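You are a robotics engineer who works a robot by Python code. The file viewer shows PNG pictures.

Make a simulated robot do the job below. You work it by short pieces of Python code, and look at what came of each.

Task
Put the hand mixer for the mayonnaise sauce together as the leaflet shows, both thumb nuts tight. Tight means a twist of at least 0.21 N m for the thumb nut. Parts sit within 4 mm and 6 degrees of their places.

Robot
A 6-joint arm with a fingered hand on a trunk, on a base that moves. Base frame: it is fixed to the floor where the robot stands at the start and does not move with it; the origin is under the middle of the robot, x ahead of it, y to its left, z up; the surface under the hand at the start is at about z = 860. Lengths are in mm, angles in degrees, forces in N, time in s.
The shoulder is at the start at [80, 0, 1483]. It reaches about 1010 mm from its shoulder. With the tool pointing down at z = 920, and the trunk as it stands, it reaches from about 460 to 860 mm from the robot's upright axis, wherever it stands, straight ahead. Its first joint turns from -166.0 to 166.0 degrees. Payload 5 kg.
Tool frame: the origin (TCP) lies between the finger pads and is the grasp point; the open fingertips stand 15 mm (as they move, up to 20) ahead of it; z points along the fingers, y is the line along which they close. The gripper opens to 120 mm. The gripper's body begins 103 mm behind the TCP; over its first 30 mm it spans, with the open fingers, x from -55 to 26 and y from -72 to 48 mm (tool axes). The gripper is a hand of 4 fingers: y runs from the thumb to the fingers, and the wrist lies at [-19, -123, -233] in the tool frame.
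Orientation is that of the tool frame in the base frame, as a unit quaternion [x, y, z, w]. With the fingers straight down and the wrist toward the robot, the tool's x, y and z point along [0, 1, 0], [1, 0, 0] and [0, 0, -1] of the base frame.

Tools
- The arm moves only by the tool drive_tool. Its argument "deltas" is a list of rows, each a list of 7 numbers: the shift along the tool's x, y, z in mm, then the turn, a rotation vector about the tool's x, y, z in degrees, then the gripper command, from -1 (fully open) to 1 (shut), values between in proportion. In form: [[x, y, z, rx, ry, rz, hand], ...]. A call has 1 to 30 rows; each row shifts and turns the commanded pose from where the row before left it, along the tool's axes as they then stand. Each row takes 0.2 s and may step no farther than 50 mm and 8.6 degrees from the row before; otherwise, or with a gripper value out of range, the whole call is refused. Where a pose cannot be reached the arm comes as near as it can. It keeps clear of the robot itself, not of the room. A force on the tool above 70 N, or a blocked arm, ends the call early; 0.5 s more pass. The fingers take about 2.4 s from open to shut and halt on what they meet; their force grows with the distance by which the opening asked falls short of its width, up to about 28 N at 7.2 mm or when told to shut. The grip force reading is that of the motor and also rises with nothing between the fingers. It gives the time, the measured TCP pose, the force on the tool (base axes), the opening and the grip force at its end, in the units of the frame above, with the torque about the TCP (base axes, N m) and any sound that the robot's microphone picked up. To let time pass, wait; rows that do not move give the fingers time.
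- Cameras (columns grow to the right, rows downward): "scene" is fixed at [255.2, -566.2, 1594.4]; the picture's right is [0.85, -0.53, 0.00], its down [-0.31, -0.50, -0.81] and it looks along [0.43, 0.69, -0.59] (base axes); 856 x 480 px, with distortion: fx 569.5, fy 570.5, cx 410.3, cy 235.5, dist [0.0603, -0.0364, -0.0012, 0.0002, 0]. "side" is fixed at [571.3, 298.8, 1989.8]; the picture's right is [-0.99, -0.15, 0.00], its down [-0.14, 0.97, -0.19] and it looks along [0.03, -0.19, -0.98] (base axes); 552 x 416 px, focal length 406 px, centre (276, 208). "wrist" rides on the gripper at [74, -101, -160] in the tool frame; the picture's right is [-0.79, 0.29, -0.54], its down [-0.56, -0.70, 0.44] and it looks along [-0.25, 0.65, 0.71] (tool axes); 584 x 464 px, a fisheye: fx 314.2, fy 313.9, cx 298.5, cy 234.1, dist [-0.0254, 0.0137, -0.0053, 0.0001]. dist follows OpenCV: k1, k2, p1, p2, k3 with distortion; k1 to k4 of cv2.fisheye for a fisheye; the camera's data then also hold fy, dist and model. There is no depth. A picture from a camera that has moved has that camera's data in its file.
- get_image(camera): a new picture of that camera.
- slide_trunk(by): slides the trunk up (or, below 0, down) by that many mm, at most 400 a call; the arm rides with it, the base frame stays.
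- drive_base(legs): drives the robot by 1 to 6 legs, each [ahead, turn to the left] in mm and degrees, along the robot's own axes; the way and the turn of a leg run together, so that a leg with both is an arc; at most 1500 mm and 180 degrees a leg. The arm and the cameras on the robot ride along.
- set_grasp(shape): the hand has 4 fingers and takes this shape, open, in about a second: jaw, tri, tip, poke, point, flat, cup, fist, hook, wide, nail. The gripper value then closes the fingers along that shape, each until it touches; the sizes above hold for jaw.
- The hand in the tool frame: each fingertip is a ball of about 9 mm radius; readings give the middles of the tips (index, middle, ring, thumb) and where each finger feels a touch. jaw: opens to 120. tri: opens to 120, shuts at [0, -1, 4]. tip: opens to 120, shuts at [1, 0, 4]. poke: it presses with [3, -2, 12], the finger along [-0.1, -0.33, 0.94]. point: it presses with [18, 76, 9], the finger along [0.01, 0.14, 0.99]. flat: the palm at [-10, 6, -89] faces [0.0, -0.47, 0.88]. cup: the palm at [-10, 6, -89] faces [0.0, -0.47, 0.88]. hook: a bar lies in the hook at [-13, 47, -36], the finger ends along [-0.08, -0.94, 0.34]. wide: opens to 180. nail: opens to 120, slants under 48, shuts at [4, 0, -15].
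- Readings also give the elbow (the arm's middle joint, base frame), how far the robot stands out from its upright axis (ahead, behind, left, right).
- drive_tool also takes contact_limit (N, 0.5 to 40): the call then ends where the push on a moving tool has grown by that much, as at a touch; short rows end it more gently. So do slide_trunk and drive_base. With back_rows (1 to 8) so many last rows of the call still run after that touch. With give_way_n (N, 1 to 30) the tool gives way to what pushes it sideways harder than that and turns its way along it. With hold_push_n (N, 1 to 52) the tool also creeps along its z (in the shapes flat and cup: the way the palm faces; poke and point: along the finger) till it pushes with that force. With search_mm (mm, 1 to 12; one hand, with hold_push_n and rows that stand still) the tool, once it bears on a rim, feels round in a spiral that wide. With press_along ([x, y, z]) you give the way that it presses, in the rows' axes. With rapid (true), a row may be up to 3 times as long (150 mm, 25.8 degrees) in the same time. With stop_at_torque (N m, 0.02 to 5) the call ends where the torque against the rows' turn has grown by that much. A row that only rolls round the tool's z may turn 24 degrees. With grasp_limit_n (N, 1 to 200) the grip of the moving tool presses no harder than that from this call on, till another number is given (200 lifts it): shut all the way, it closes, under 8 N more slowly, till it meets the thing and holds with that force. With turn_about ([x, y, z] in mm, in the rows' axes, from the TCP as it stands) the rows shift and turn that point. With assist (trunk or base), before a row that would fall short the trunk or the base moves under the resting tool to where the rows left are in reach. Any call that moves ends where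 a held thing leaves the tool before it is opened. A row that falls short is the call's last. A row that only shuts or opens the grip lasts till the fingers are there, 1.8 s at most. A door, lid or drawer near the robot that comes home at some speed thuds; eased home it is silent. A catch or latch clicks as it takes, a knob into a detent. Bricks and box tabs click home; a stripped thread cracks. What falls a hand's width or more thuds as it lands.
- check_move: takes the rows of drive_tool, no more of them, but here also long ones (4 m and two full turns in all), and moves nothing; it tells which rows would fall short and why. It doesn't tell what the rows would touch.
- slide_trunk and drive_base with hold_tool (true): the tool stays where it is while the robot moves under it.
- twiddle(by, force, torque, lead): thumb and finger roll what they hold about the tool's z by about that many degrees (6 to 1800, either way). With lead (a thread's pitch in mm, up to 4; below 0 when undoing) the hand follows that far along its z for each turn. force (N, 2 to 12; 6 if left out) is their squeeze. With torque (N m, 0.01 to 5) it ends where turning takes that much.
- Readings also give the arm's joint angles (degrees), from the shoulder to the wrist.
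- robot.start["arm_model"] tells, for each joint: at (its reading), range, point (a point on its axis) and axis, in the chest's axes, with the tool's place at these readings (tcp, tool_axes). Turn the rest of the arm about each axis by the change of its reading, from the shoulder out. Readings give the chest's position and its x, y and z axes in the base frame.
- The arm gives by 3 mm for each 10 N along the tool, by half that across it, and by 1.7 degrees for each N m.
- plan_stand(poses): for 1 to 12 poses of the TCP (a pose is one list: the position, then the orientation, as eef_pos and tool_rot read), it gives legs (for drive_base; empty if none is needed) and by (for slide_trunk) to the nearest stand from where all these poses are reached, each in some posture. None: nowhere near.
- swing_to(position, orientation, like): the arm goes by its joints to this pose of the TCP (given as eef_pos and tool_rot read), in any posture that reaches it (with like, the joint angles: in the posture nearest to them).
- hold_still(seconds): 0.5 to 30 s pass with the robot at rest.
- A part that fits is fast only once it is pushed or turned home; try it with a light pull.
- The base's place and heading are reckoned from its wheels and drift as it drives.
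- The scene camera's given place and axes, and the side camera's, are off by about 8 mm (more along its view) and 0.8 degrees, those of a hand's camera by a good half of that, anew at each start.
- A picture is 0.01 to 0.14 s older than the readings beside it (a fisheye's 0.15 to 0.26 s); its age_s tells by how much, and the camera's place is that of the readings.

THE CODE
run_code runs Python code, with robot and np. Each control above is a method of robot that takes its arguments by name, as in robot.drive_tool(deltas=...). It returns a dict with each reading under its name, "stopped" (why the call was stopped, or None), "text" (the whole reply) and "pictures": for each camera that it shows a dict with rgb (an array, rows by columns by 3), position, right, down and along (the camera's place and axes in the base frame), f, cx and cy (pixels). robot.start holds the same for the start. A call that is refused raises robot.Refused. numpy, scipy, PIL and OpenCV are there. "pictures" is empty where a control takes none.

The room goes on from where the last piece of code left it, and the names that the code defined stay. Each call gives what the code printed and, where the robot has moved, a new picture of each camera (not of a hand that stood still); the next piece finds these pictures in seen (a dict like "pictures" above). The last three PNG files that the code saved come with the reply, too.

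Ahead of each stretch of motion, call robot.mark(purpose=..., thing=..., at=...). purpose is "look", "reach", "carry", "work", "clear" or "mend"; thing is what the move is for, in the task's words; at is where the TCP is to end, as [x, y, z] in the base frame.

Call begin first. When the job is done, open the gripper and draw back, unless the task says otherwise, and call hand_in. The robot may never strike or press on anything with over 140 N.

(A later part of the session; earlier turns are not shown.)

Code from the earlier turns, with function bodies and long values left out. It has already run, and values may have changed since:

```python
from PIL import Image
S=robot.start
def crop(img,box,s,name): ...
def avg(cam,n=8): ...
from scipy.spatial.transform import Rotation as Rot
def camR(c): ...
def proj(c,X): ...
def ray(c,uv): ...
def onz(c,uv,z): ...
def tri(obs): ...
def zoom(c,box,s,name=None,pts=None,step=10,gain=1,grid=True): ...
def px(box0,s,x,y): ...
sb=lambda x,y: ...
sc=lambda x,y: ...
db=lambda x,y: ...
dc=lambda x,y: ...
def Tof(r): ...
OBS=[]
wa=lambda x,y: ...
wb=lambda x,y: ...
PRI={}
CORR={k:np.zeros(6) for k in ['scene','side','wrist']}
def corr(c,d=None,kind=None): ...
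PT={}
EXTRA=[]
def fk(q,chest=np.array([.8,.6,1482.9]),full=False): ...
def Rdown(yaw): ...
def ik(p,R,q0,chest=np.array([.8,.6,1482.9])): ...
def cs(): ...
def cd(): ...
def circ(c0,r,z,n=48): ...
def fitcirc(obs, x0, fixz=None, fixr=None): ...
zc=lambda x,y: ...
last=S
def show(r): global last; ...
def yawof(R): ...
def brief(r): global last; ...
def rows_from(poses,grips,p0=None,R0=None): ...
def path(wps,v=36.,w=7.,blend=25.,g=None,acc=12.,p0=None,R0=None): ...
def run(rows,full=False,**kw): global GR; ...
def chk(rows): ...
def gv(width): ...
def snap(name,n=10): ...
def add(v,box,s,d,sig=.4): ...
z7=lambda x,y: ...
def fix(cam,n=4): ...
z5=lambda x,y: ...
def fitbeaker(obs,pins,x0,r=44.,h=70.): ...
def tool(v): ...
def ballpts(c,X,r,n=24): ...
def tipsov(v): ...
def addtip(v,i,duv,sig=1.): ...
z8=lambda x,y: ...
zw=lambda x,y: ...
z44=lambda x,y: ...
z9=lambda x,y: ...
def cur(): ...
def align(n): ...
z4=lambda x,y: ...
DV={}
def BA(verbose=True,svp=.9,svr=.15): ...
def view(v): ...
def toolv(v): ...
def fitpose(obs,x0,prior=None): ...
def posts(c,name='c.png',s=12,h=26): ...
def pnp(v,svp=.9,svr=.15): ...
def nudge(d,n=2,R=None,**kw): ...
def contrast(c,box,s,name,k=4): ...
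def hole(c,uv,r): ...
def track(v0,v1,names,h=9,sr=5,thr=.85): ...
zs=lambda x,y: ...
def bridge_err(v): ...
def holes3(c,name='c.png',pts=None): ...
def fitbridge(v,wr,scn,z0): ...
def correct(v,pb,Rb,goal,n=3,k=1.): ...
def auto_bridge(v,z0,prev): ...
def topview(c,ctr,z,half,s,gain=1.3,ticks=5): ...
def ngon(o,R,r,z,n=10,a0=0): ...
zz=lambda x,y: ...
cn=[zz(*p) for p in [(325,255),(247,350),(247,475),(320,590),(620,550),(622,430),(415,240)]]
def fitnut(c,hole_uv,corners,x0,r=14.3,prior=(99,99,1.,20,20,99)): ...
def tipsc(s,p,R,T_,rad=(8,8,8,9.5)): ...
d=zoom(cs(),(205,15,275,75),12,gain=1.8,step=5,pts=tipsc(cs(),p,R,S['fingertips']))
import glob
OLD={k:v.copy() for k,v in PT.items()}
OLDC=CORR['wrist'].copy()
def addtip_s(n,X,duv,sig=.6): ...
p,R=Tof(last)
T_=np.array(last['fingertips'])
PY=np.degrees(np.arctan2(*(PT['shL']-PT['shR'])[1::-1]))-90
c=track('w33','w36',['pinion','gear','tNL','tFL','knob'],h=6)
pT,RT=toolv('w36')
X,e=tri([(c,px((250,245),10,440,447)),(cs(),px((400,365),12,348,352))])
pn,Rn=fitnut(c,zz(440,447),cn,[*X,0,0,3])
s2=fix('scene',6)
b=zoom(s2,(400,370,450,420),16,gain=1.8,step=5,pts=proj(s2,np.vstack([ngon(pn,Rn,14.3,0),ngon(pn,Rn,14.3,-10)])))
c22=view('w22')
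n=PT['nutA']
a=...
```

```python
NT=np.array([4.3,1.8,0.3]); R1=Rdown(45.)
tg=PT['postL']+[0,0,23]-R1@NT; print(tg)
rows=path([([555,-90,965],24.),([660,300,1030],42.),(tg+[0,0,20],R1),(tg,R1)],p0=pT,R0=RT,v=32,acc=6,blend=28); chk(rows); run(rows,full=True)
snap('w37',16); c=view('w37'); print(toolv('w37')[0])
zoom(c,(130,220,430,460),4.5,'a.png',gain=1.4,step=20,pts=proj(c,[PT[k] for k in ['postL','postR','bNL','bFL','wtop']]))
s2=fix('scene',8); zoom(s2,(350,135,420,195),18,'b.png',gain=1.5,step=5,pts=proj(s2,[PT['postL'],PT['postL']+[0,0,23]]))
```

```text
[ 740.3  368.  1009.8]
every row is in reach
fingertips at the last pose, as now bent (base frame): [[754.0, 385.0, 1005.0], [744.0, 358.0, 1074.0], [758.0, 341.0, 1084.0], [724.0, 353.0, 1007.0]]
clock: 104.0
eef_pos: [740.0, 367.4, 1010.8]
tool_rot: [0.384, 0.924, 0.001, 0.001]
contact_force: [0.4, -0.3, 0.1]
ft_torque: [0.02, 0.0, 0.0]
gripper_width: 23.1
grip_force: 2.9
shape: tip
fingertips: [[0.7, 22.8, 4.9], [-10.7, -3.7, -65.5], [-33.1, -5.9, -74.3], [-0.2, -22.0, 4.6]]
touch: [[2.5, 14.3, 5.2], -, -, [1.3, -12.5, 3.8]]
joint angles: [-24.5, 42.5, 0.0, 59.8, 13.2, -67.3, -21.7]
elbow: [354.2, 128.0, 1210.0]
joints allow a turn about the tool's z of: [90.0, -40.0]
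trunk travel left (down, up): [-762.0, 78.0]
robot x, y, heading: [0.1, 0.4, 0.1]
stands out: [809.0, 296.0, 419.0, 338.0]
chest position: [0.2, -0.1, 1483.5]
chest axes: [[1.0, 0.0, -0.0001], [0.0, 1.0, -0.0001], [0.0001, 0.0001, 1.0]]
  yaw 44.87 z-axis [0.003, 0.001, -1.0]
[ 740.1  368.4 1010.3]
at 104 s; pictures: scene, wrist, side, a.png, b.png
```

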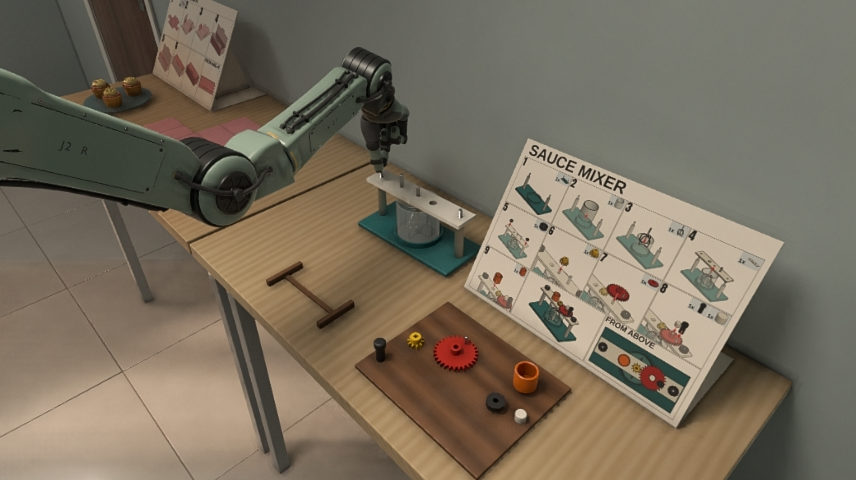

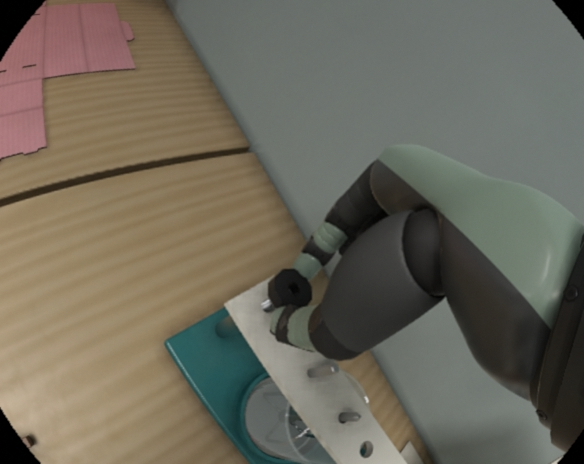

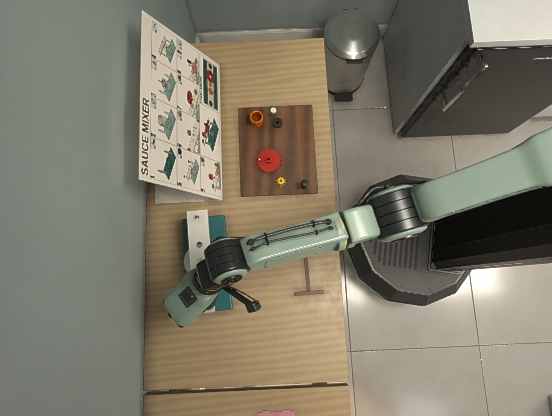

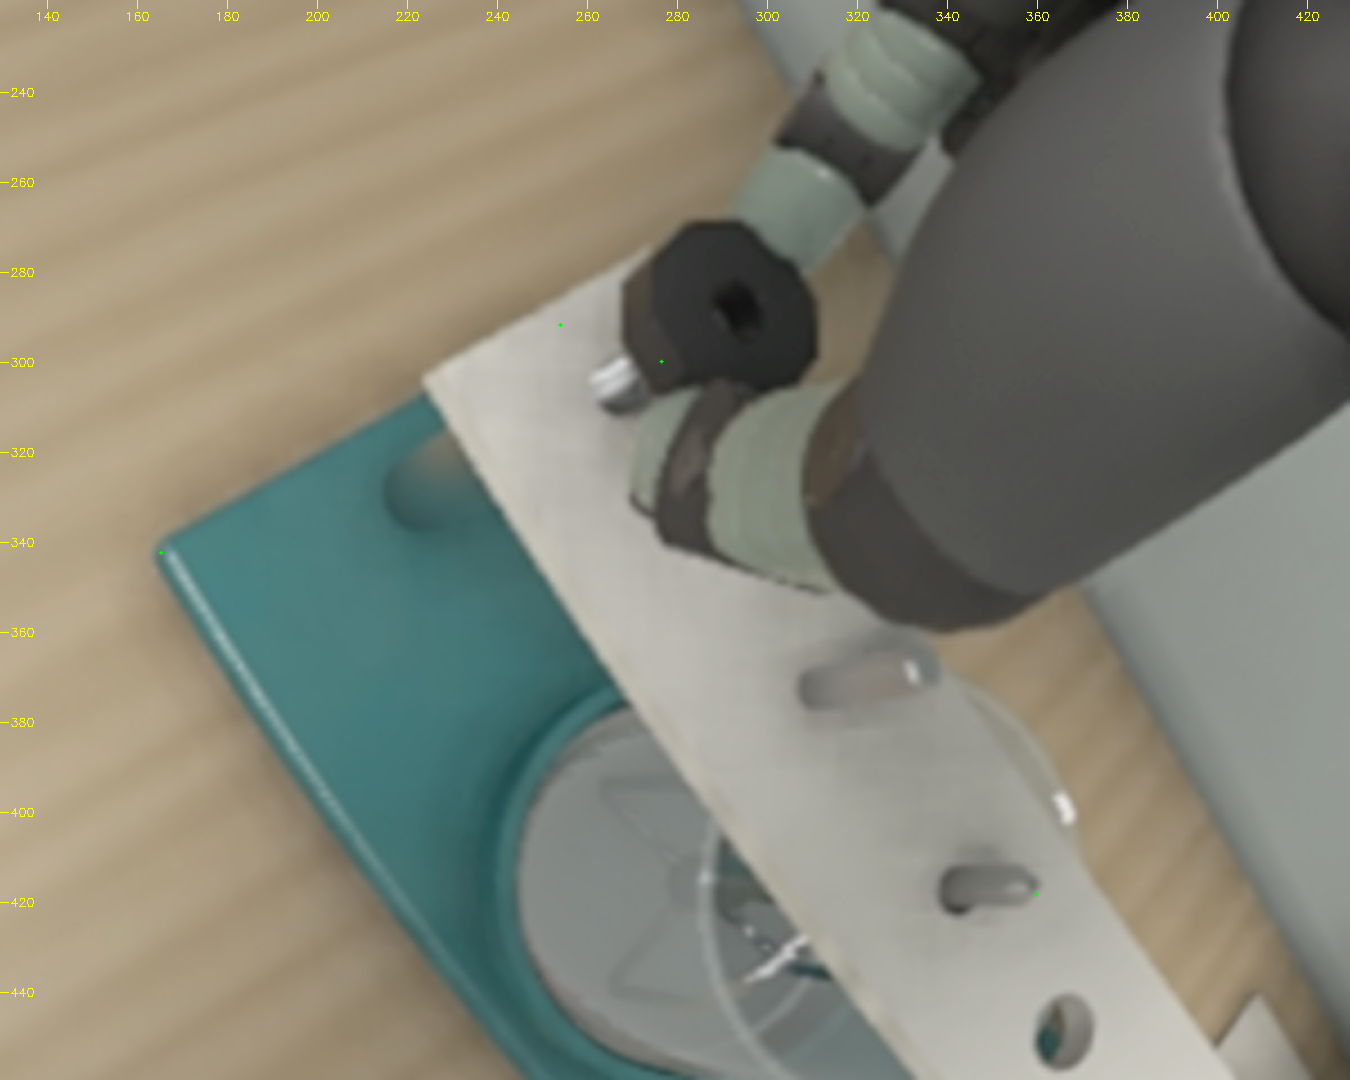

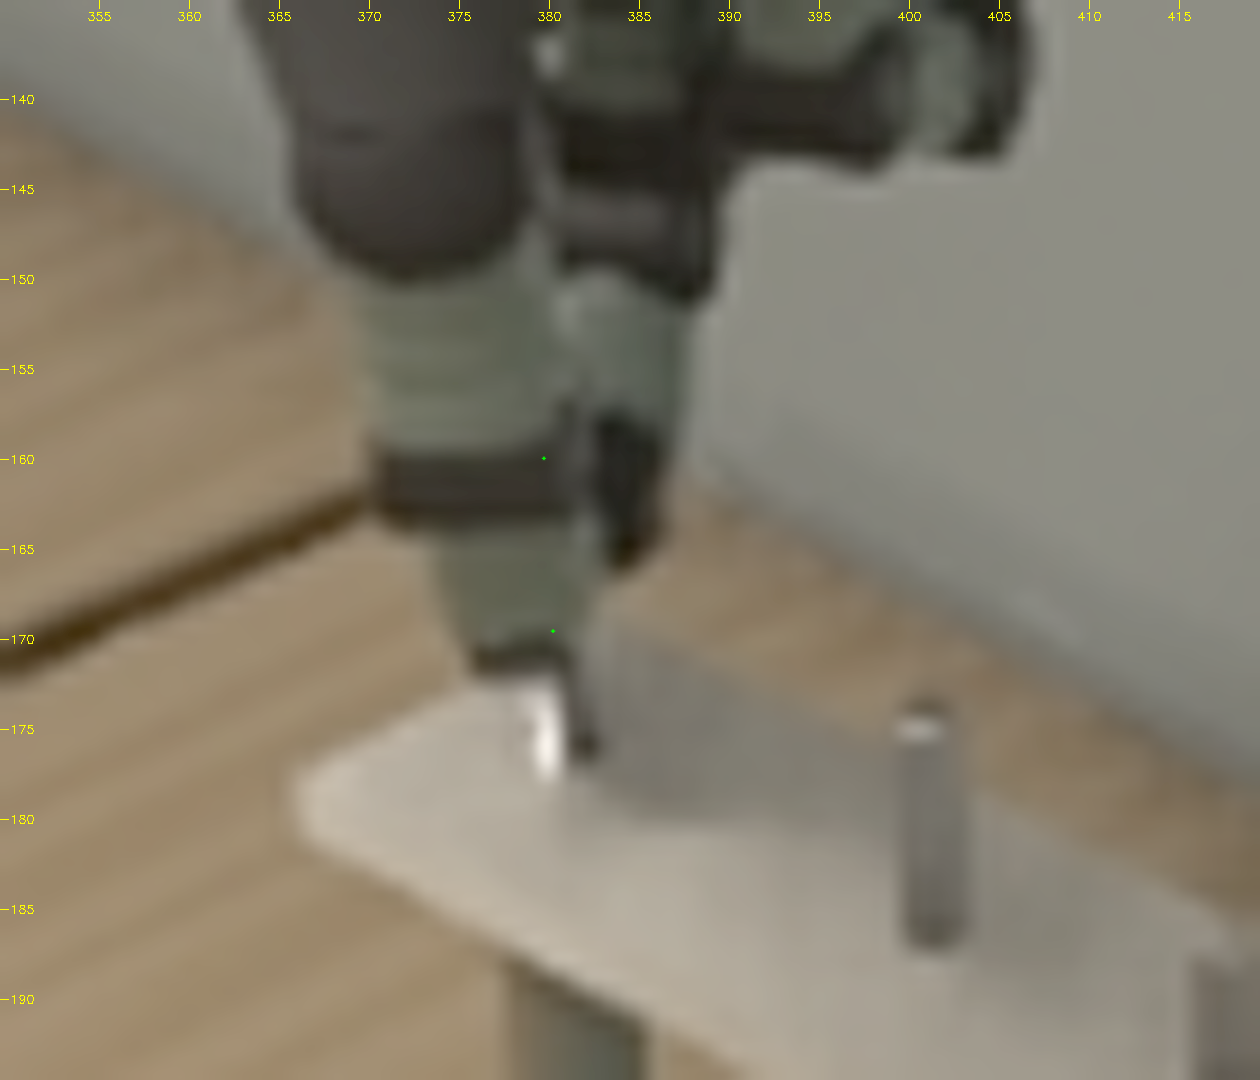

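```python
add('w32',(100,150),4,dict(postL=(195,147,.5),ax2=(484,299,.5),hB2=(785,603,.35),cFL=(194,68,.7),cNL=(38,233,.7),wtop2=(668,464,.7),bNR=(780,1008,1.)))
add('w37',(130,220),4.5,dict(ax2=(927,666,.6),hB2=(1065,1031,.35),cNL=(423,378,.7),bNL=(165,549,.8),wtop2=(1032,885,.7),hL2=(622,387,.8)))
add('scene',(350,135),18,dict(ax2=(927,712,.35))); add('scene',(355,140),10,dict(hB2=(781,629,.4),wtop2=(634,474,.4),cNL=(115,384,.6),cFL=(296,290,.6)))
PT['hL2']=PT['shL']+[0,0,8]
def bridge_con(P):
    u=(P['shL']-P['shR']); u=u/np.linalg.norm(u); n=np.array([u[1],-u[0],0]); m=(P['shL']+P['shR'])/2+[0,0,8]; z=np.array([0,0,1.])
    o=P['hB2']+40*u
    return np.r_[(o-m)/np.array([.8,.8,.4]),(P['ax2']-o-48*u-28.5*z)/.5,(P['cNL']-o-128*u+26*n)/.7,(P['cFL']-o-128*u-26*n)/.7,(P['hL2']-o-110*u)/.4]
EXTRA.append(bridge_con)
BA(['postL','postR','ax2','hB2','wtop2','hL2'])
c=view('w37'); pT,RT=toolv('w37'); print(DV['w37'],pT)
def inhand(c,v,uv,zt):
    p,R=toolv(v); d=ray(c,uv)[0]@R; o=(c['position']-p)@R; return o+d*(zt-o[2])/d[2]
zoom(c,(250,260,320,325),14,'a.png',gain=2,step=5,pts=proj(c,[PT['postL'],PT['postL']-[0,0,16]]))
for zt in (-1,.3,1.5):
    q=inhand(c,'w37',px((130,220),4.5,738,308),zt); print(q,pT+RT@q-PT['postL'])
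```

```text
wrist [1.35, 2.21, -2.61, -0.05, 0.16, -0.04]
ax2 [ 754.6  311.9 1000. ] [0.7 0.6 0.8]
hB2 [776.2 226.5 970.9] [0.7 0.6 0.7]
hL2 [738.8 371.7 971. ] [0.8 0.7 0.8]
postL [738.4 372.2 986.7] [0.7 0.5 0.7]
postR [793.5 159.9 986.6] [0.7 0.6 0.7]
wtop2 [766.2 266.1 990. ] [0.9 0.7 1. ]
scene rms 0.18 [0] [('ring', [-0.8, -0.1])]
side rms 0.38 [0] [('postL', [-1.0, 0.1]), ('postR', [-1.0, -0.7])]
w37 rms 0.83 [0.68, 0.58, -0.82, 0.06, 0.0, -0.03] [('cNL', [2.3, -1.1])]
[ 0.7  0.6 -0.8  0.1  0.  -0. ] [ 740.   368.2 1010.4]
[ 5.2  1.7 -1. ] [-0.9  0.8 24.8]
[4.6 2.5 0.3] [ 0.1  1.  23.5]
[4.1 3.3 1.5] [ 1.   1.2 22.3]
at 104 s; pictures: a.png
```

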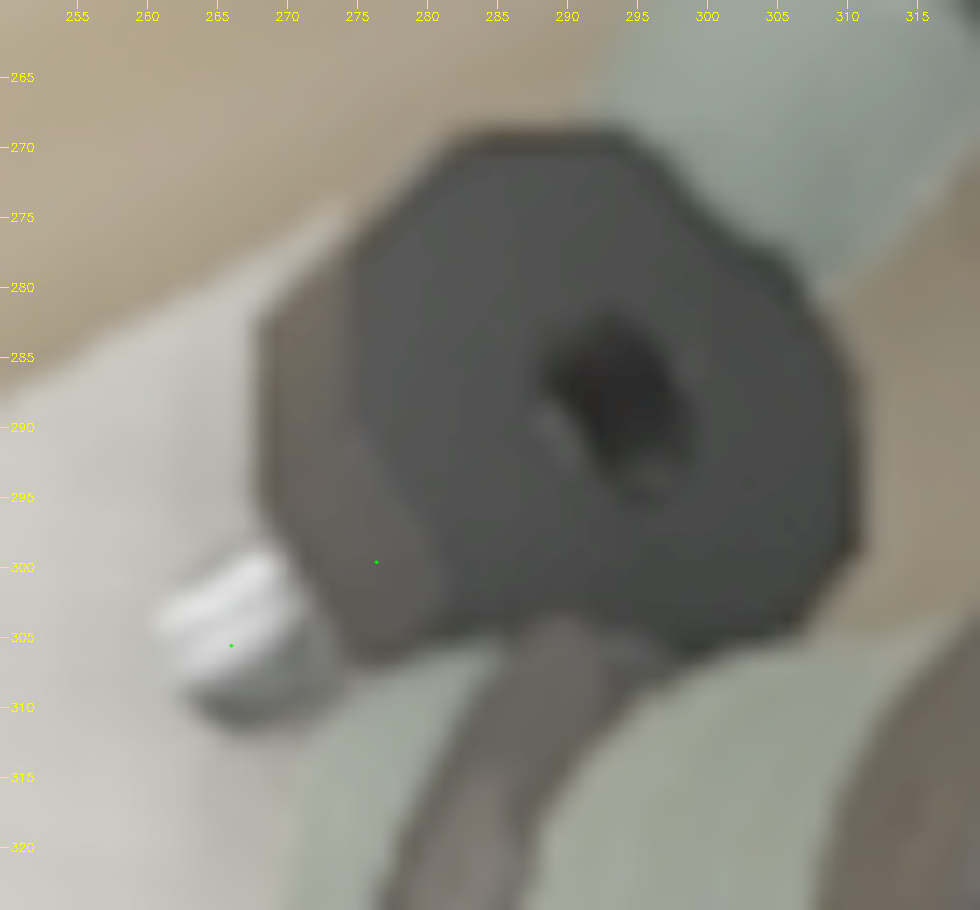

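```python
R=Tof(last)[1]
run([[*(R.T@np.array([0,-.4,-1.3])),0,0,0,1]]*2+[[*(R.T@np.array([0,0,-1.3])),0,0,0,1]]*14,contact_limit=2,full=True)
snap('w38',12); c=track('w37','w38',['bNL','hB2','cNL','ax2'],h=6); pT,RT=toolv('w38'); print(pT,pT+RT@np.array([4.6,2.5,.3])-PT['postL'])
zoom(c,(250,260,320,325),14,'a.png',gain=2,step=5,pts=proj(c,[PT['postL'],PT['postL']-[0,0,16],PT['postL']+[0,0,10]]))
```

```text
clock: 107.3
eef_pos: [739.9, 366.0, 992.8]
tool_rot: [0.384, 0.924, 0.001, 0.002]
contact_force: [1.7, 0.6, -0.7]
ft_torque: [0.02, -0.01, 0.01]
gripper_width: 24.4
grip_force: 3.2
shape: tip
fingertips: [[0.7, 22.8, 4.9], [-11.3, -3.6, -63.4], [-32.7, -7.1, -71.7], [0.1, -21.3, 3.0]]
touch: [[2.1, 15.9, 4.7], -, -, [0.4, -12.7, 3.3]]
joint angles: [-24.5, 42.0, 0.0, 57.8, 13.4, -64.8, -22.4]
elbow: [352.7, 126.3, 1207.4]
joints allow a turn about the tool's z of: [80.0, -30.0]
trunk travel left (down, up): [-762.0, 78.0]
robot x, y, heading: [0.1, 0.4, 0.1]
stands out: [808.0, 296.0, 419.0, 338.0]
chest position: [0.6, 0.1, 1483.5]
chest axes: [[1.0, 0.0, -0.0003], [0.0, 1.0, -0.0003], [0.0003, 0.0003, 1.0]]
stopped in row 14: the force on the tool changed by as much as was asked; the commanded pose now lies on the row's line, as far along as the tool got
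  yaw 44.87 z-axis [0.004, 0.0, -1.0]
bNL 0.99 [0.2 1.2]; hB2 0.80 [1.2 0.8]; cNL 0.99 [0.5 1.8]; ax2 0.81 [1.5 1.2]; 
w38 [0.34, 0.05, 0.24, -0.08, 0.01, 0.0] [ 0.2  0.1 -0.2 -0.3]
[739.5 368.1 993.1] [-0.4  0.8  6.1]
at 107 s; pictures: scene, wrist, side, a.png
```

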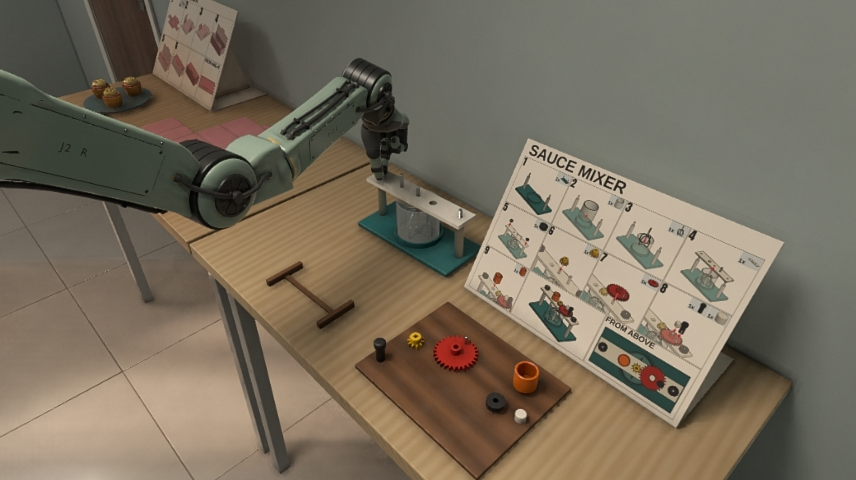

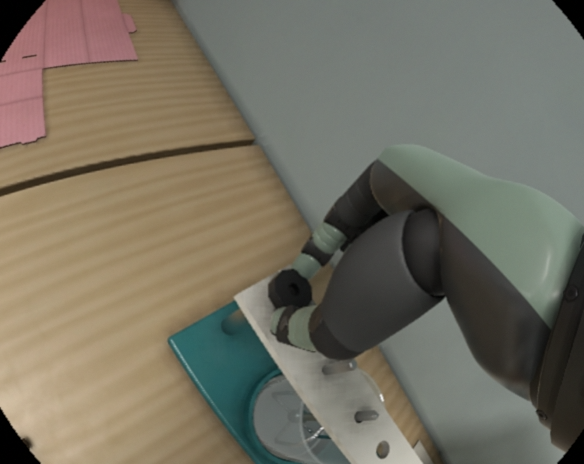

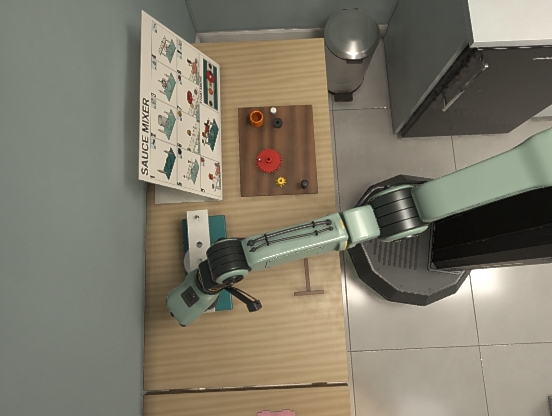

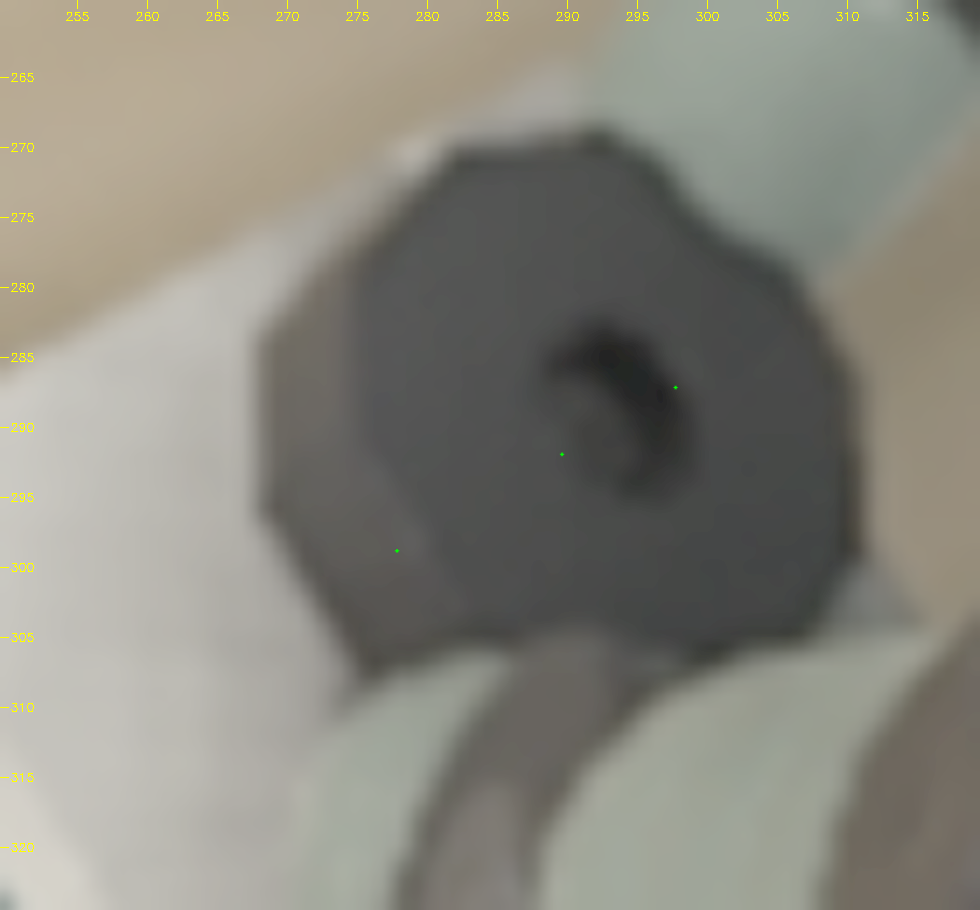

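```python
robot.mark(purpose='work',thing='thumb nut',at=[738,371.5,989])
run([[0,0,0,0,0,0,gv(35)],[1.6,1.0,0,0,0,0,gv(35)],[1.6,1.0,0,0,0,0,gv(35)]])
snap('w39',10); c=track('w38','w39',['bNL','hB2','cNL','ax2'],h=6); pT,RT=toolv('w39'); print(pT,(PT['postL']-pT)@RT)
def nutview(v,post='postL',name='a.png'):
    c=view(v); pts=proj(c,[PT[post]+[0,0,k] for k in (0,2,4,6,8,10)]); u,w=pts[2].astype(int)
    return zoom(c,(u-32,w-28,u+28,w+28),12,name,gain=2,step=5,pts=pts)
nutview('w39')
s2=fix('scene',8); zoom(s2,(355,145,405,195),18,'b.png',gain=1.5,step=5)
```

```text
t 109.2 pos [738.5 370.7 993.7] yaw 44.9 tilt [0.3 0. ] F [0.1, 0.2, 0.3] T [0.02, 0.0, 0.02] w 36.2 gf 0.0 stop None
bNL 0.98 [-1.  -2.2]; hB2 0.98 [-0.5 -1.2]; cNL 1.00 [-1.2 -3.2]; ax2 0.73 [ 0.2 -1. ]; 
w39 [0.89, 2.34, 0.76, 0.09, -0.0, 0.06] [-0.2 -0.1 -0.2 -0.5  0.4  0.9]
[738.7 369.4 993.1] [2.2 1.8 6.4]
at 109 s; pictures: scene, wrist, side, a.png, b.png
```

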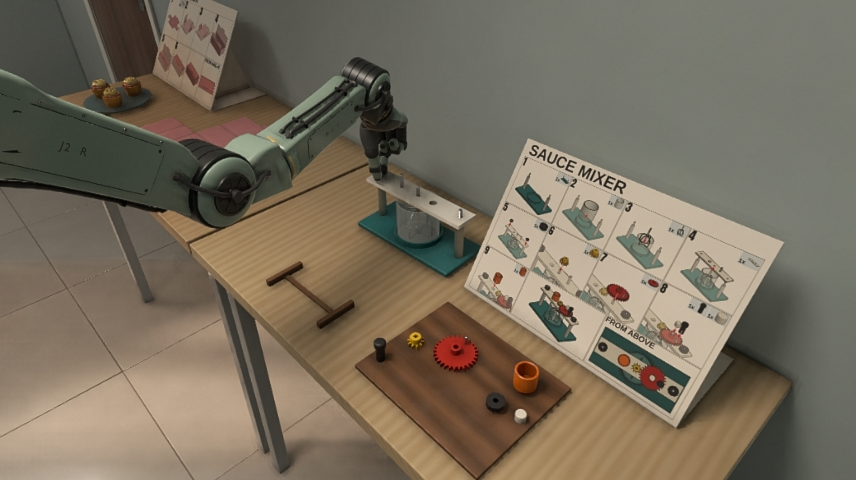

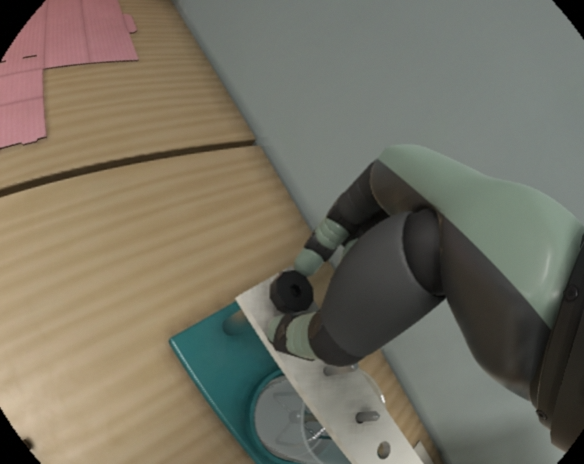

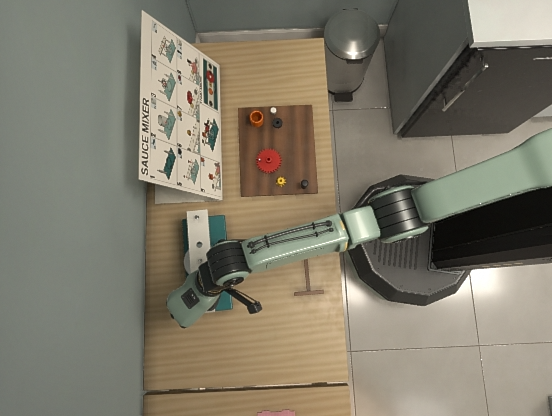

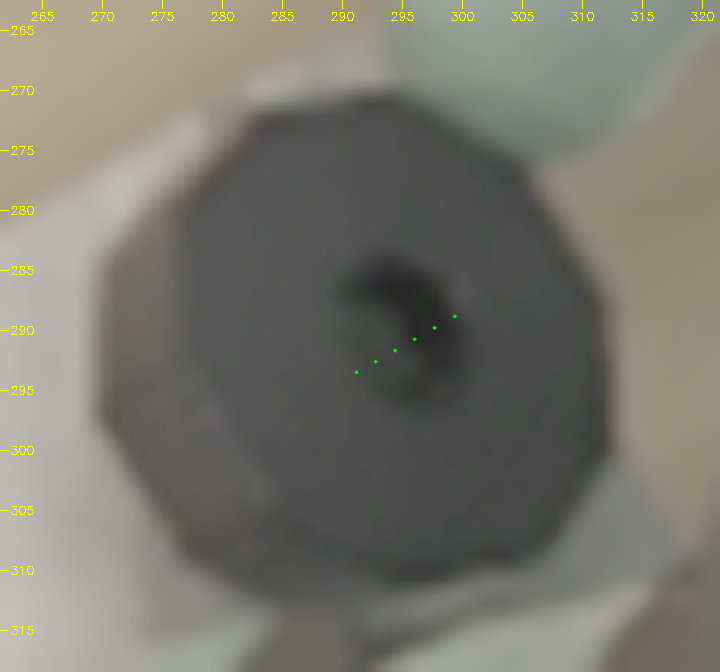

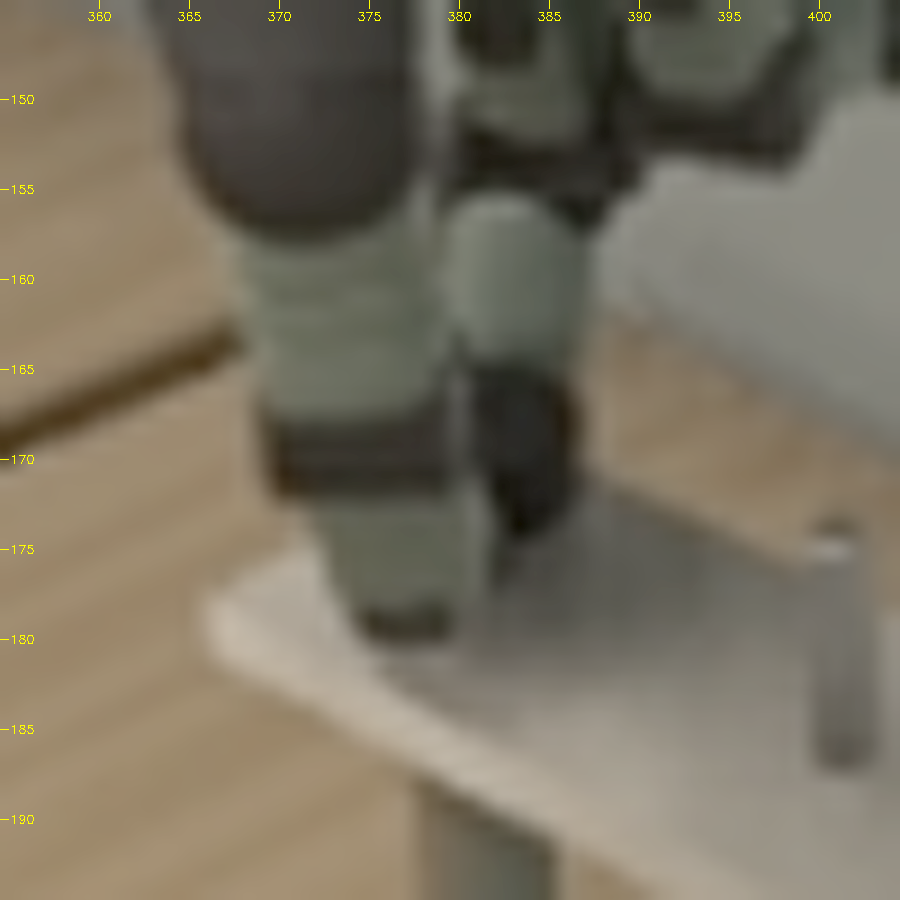

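```python
run([[1.8,1.3,0.5,0,0,0,gv(35)]])
r=show(robot.twiddle(by=360,force=7,torque=0.28,lead=2.))
snap('w40',10); c=track('w39','w40',['bNL','hB2','cNL','ax2'],h=6); pT,RT=toolv('w40'); print(pT,(PT['postL']-pT)@RT)
nutview('w40')
```

```text
t 109.7 pos [738.5 373.6 994.7] yaw 44.9 tilt [0.3 0. ] F [0.3, 0.3, -0.3] T [0.01, 0.0, 0.01] w 35.9 gf 0.1 stop None
clock: 132.8
eef_pos: [737.1, 374.3, 991.6]
tool_rot: [0.384, 0.924, 0.001, 0.002]
contact_force: [0.0, -0.2, -0.6]
mean force: [-0.29, -0.69, -0.13]
ft_torque: [-0.02, 0.02, 0.04]
gripper_width: 28.9
grip_force: 0.1
shape: tip
fingertips: [[9.0, 24.6, 5.4], [-10.9, -2.6, -60.4], [-32.7, -7.6, -69.8], [-8.0, -25.2, 4.3]]
joint angles: [-25.0, 42.3, 0.0, 57.0, 13.2, -64.2, -21.9]
elbow: [355.0, 127.0, 1206.7]
trunk travel left (down, up): [-762.0, 78.0]
robot x, y, heading: [0.1, 0.4, 0.1]
stands out: [807.0, 296.0, 429.0, 338.0]
chest position: [0.2, -0.2, 1483.5]
chest axes: [[1.0, 0.0002, 0.0], [-0.0002, 1.0, -0.0001], [0.0, 0.0001, 1.0]]
fingers rolled: 357.0
strokes: 10
  yaw 44.87 z-axis [0.004, 0.0, -1.0]
bNL 0.98 [-0.5  0.2]; hB2 0.94 [-0.8  0.2]; cNL 0.98 [-0.8  0.5]; ax2 0.78 [5.  4.2]; 
w40 [-0.04, -0.27, -0.5, -0.01, -0.04, 0.01] [-0.   0.1  0.1  0.1  0.1 -0.2]
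[738.  374.4 992.1] [-1.8 -1.2  5.4]
at 133 s; pictures: scene, wrist, side, a.png
```

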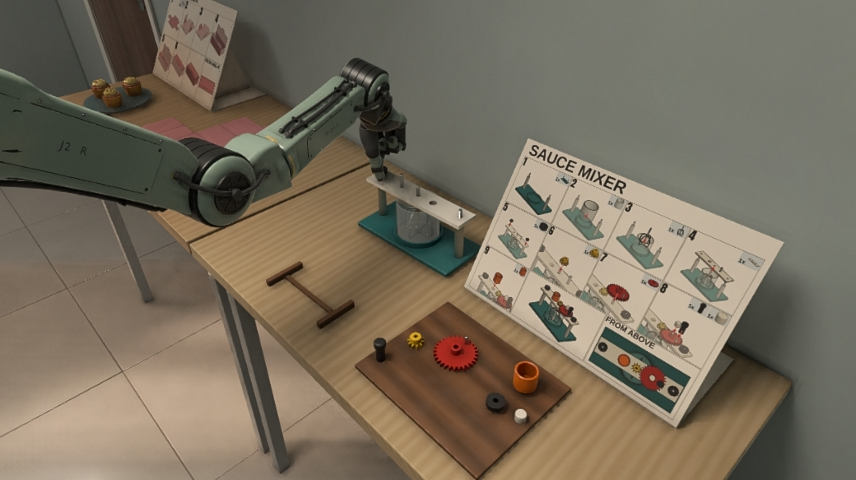

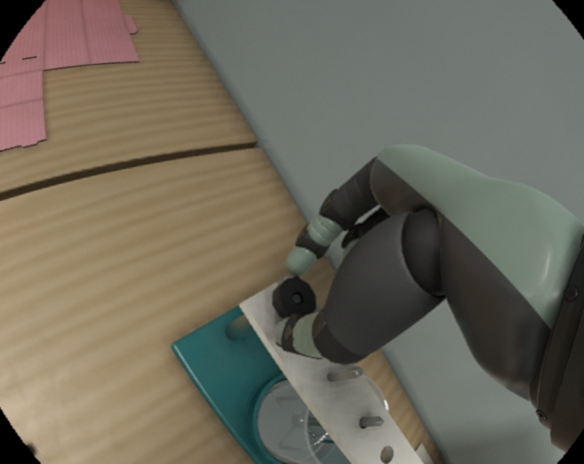

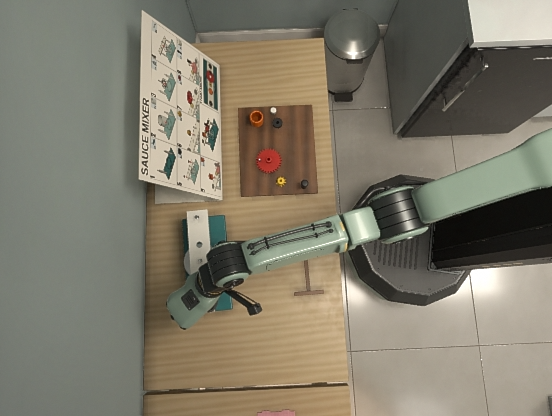

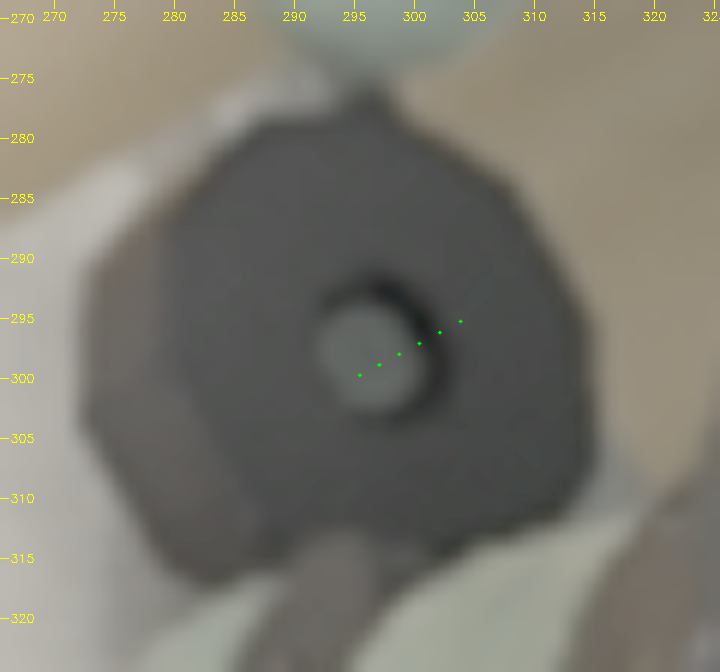

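```python
run([[-1.,-.5,1.8,0,0,0,gv(33)]])
r=show(robot.twiddle(by=540,force=8,torque=0.28,lead=2.5))
snap('w41',10); c=track('w40','w41',['bNL','hB2','cNL'],h=6); pT,RT=toolv('w41'); print(pT,(PT['postL']-pT)@RT)
nutview('w41')
```

```text
t 133.3 pos [739.9 373.3 989. ] yaw 44.9 tilt [0.3 0. ] F [-0.4, -0.3, -0.1] T [0.02, 0.0, -0.03] w 32.2 gf 0.1 stop None
clock: 167.8
eef_pos: [737.9, 372.0, 985.7]
tool_rot: [0.382, 0.924, 0.001, 0.003]
contact_force: [0.3, -0.3, 2.5]
mean force: [-0.16, -0.49, -0.01]
ft_torque: [-0.09, 0.05, 0.01]
gripper_width: 23.7
grip_force: 0.1
shape: tip
fingertips: [[10.7, 23.0, 5.5], [-11.9, -3.3, -61.2], [-32.4, -6.6, -69.8], [-10.7, -23.5, 2.6]]
touch: [-, -, -, [-7.9, -28.2, 15.9]]
joint angles: [-24.9, 42.4, 0.0, 56.0, 13.3, -63.5, -22.5]
elbow: [354.1, 126.0, 1208.7]
trunk travel left (down, up): [-762.0, 78.0]
robot x, y, heading: [0.1, 0.4, 0.1]
stands out: [807.0, 296.0, 428.0, 338.0]
chest position: [-0.4, -0.3, 1483.5]
chest axes: [[1.0, 0.0, 0.0004], [0.0, 1.0, 0.0], [-0.0004, 0.0, 1.0]]
fingers rolled: 541.0
strokes: 16
  yaw 45.08 z-axis [0.006, -0.0, -1.0]
bNL 0.99 [-0.2  0.2]; hB2 0.95 [-0.8 -1. ]; cNL 0.99 [ 1.  -0.8]; 
w41 [-0.91, 0.71, -1.63, -0.02, -0.16, 0.05] [ 1.2 -1.8  1.2  0.6 -1.7  1. ]
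[737.9 372.3 986.2] [-0.5  0.3 -0.5]
at 168 s; pictures: scene, wrist, side, a.png
```

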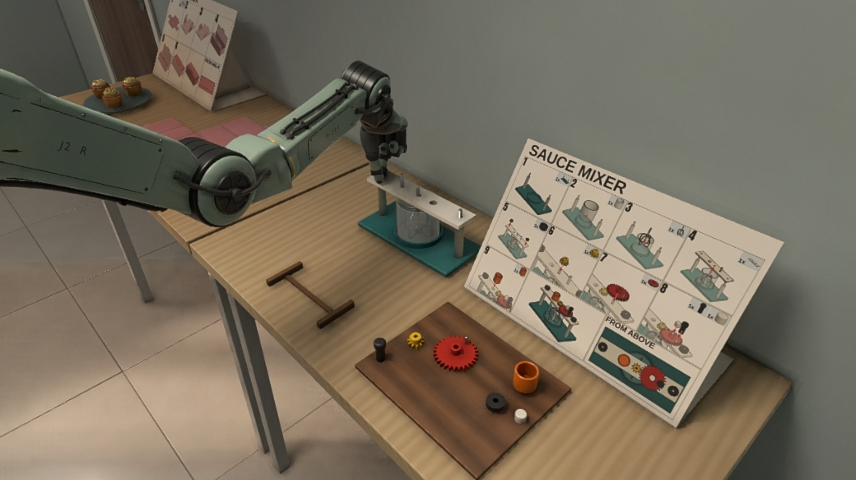

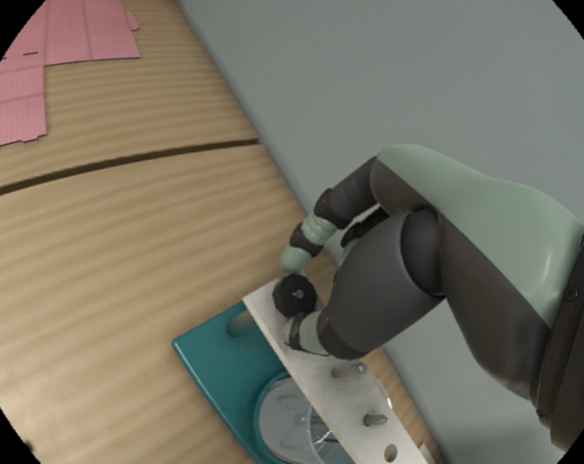

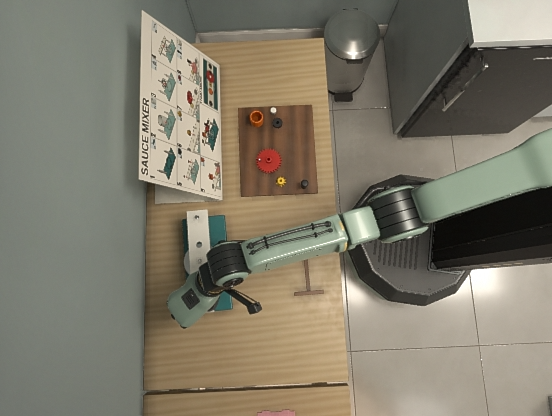

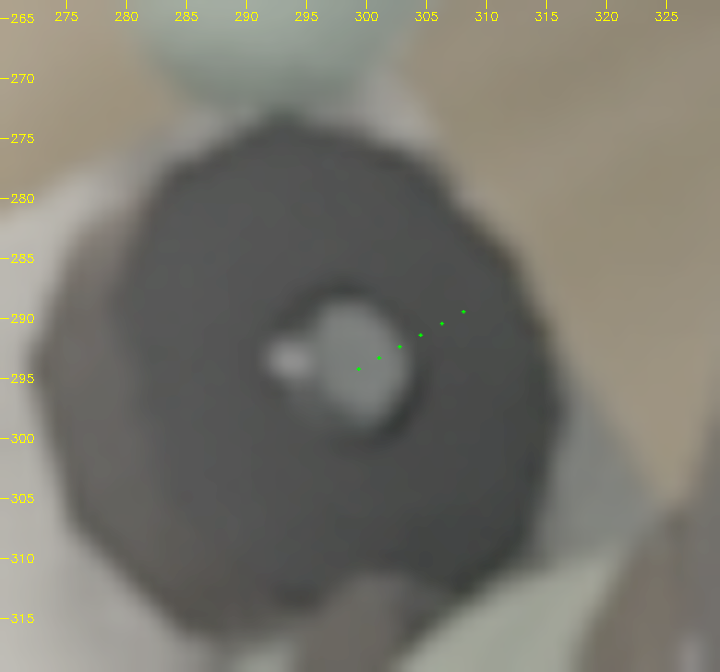

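```python
run([[0,0,-2.,0,0,0,gv(33)]])
r=show(robot.twiddle(by=360,force=9,torque=0.28,lead=.3))
snap('w42',10); c=track('w40','w42',['bNL','hB2','cNL'],h=6); pT,RT=toolv('w42'); print(pT,(PT['postL']-pT)@RT)
nutview('w42')
s2=fix('scene',8); zoom(s2,(355,145,405,195),18,'b.png',gain=1.5,step=5)
```

```text
t 168.7 pos [738.2 372.9 987.2] yaw 45.1 tilt [0.3 0. ] F [-0.1, -0.2, -0.4] T [-0.03, 0.02, 0.02] w 33.7 gf 0.1 stop None
clock: 199.1
eef_pos: [736.6, 373.5, 984.8]
tool_rot: [0.657, 0.754, 0.004, 0.0]
contact_force: [1.1, 0.0, -0.6]
mean force: [-0.37, -0.37, 1.13]
ft_torque: [0.02, 0.02, 0.02]
gripper_width: 38.3
grip_force: 0.0
shape: tip
fingertips: [[1.5, 28.1, 5.5], [-10.9, -3.5, -55.9], [-32.0, -7.8, -65.6], [0.4, -28.3, 3.4]]
joint angles: [-31.9, 40.1, 0.0, 60.0, -15.3, -66.0, 26.1]
elbow: [329.7, 155.8, 1195.2]
trunk travel left (down, up): [-762.0, 78.0]
robot x, y, heading: [0.1, 0.4, 0.1]
stands out: [794.0, 296.0, 445.0, 338.0]
chest position: [0.1, -0.2, 1483.5]
chest axes: [[1.0, 0.0, 0.0], [0.0, 1.0, -0.0001], [0.0, 0.0001, 1.0]]
fingers rolled: 201.0
strokes: 6
stopped: the twist at the wrist rose to the torque asked for
  yaw 7.86 z-axis [0.005, 0.006, -1.0]
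bNL 0.92 [-2.2 -0.2]; hB2 0.87 [-1.2 -0.2]; cNL 0.96 [-4.2 -4.5]; 
w42 [2.64, 3.32, 0.86, -0.26, 0.0, 0.01] [-1.8 -3.6 -0.2 -2.2  1.9  4.7]
[736.7 371.1 984.2] [ 0.9  1.9 -2.4]
at 199 s; pictures: scene, wrist, side, a.png, b.png
```

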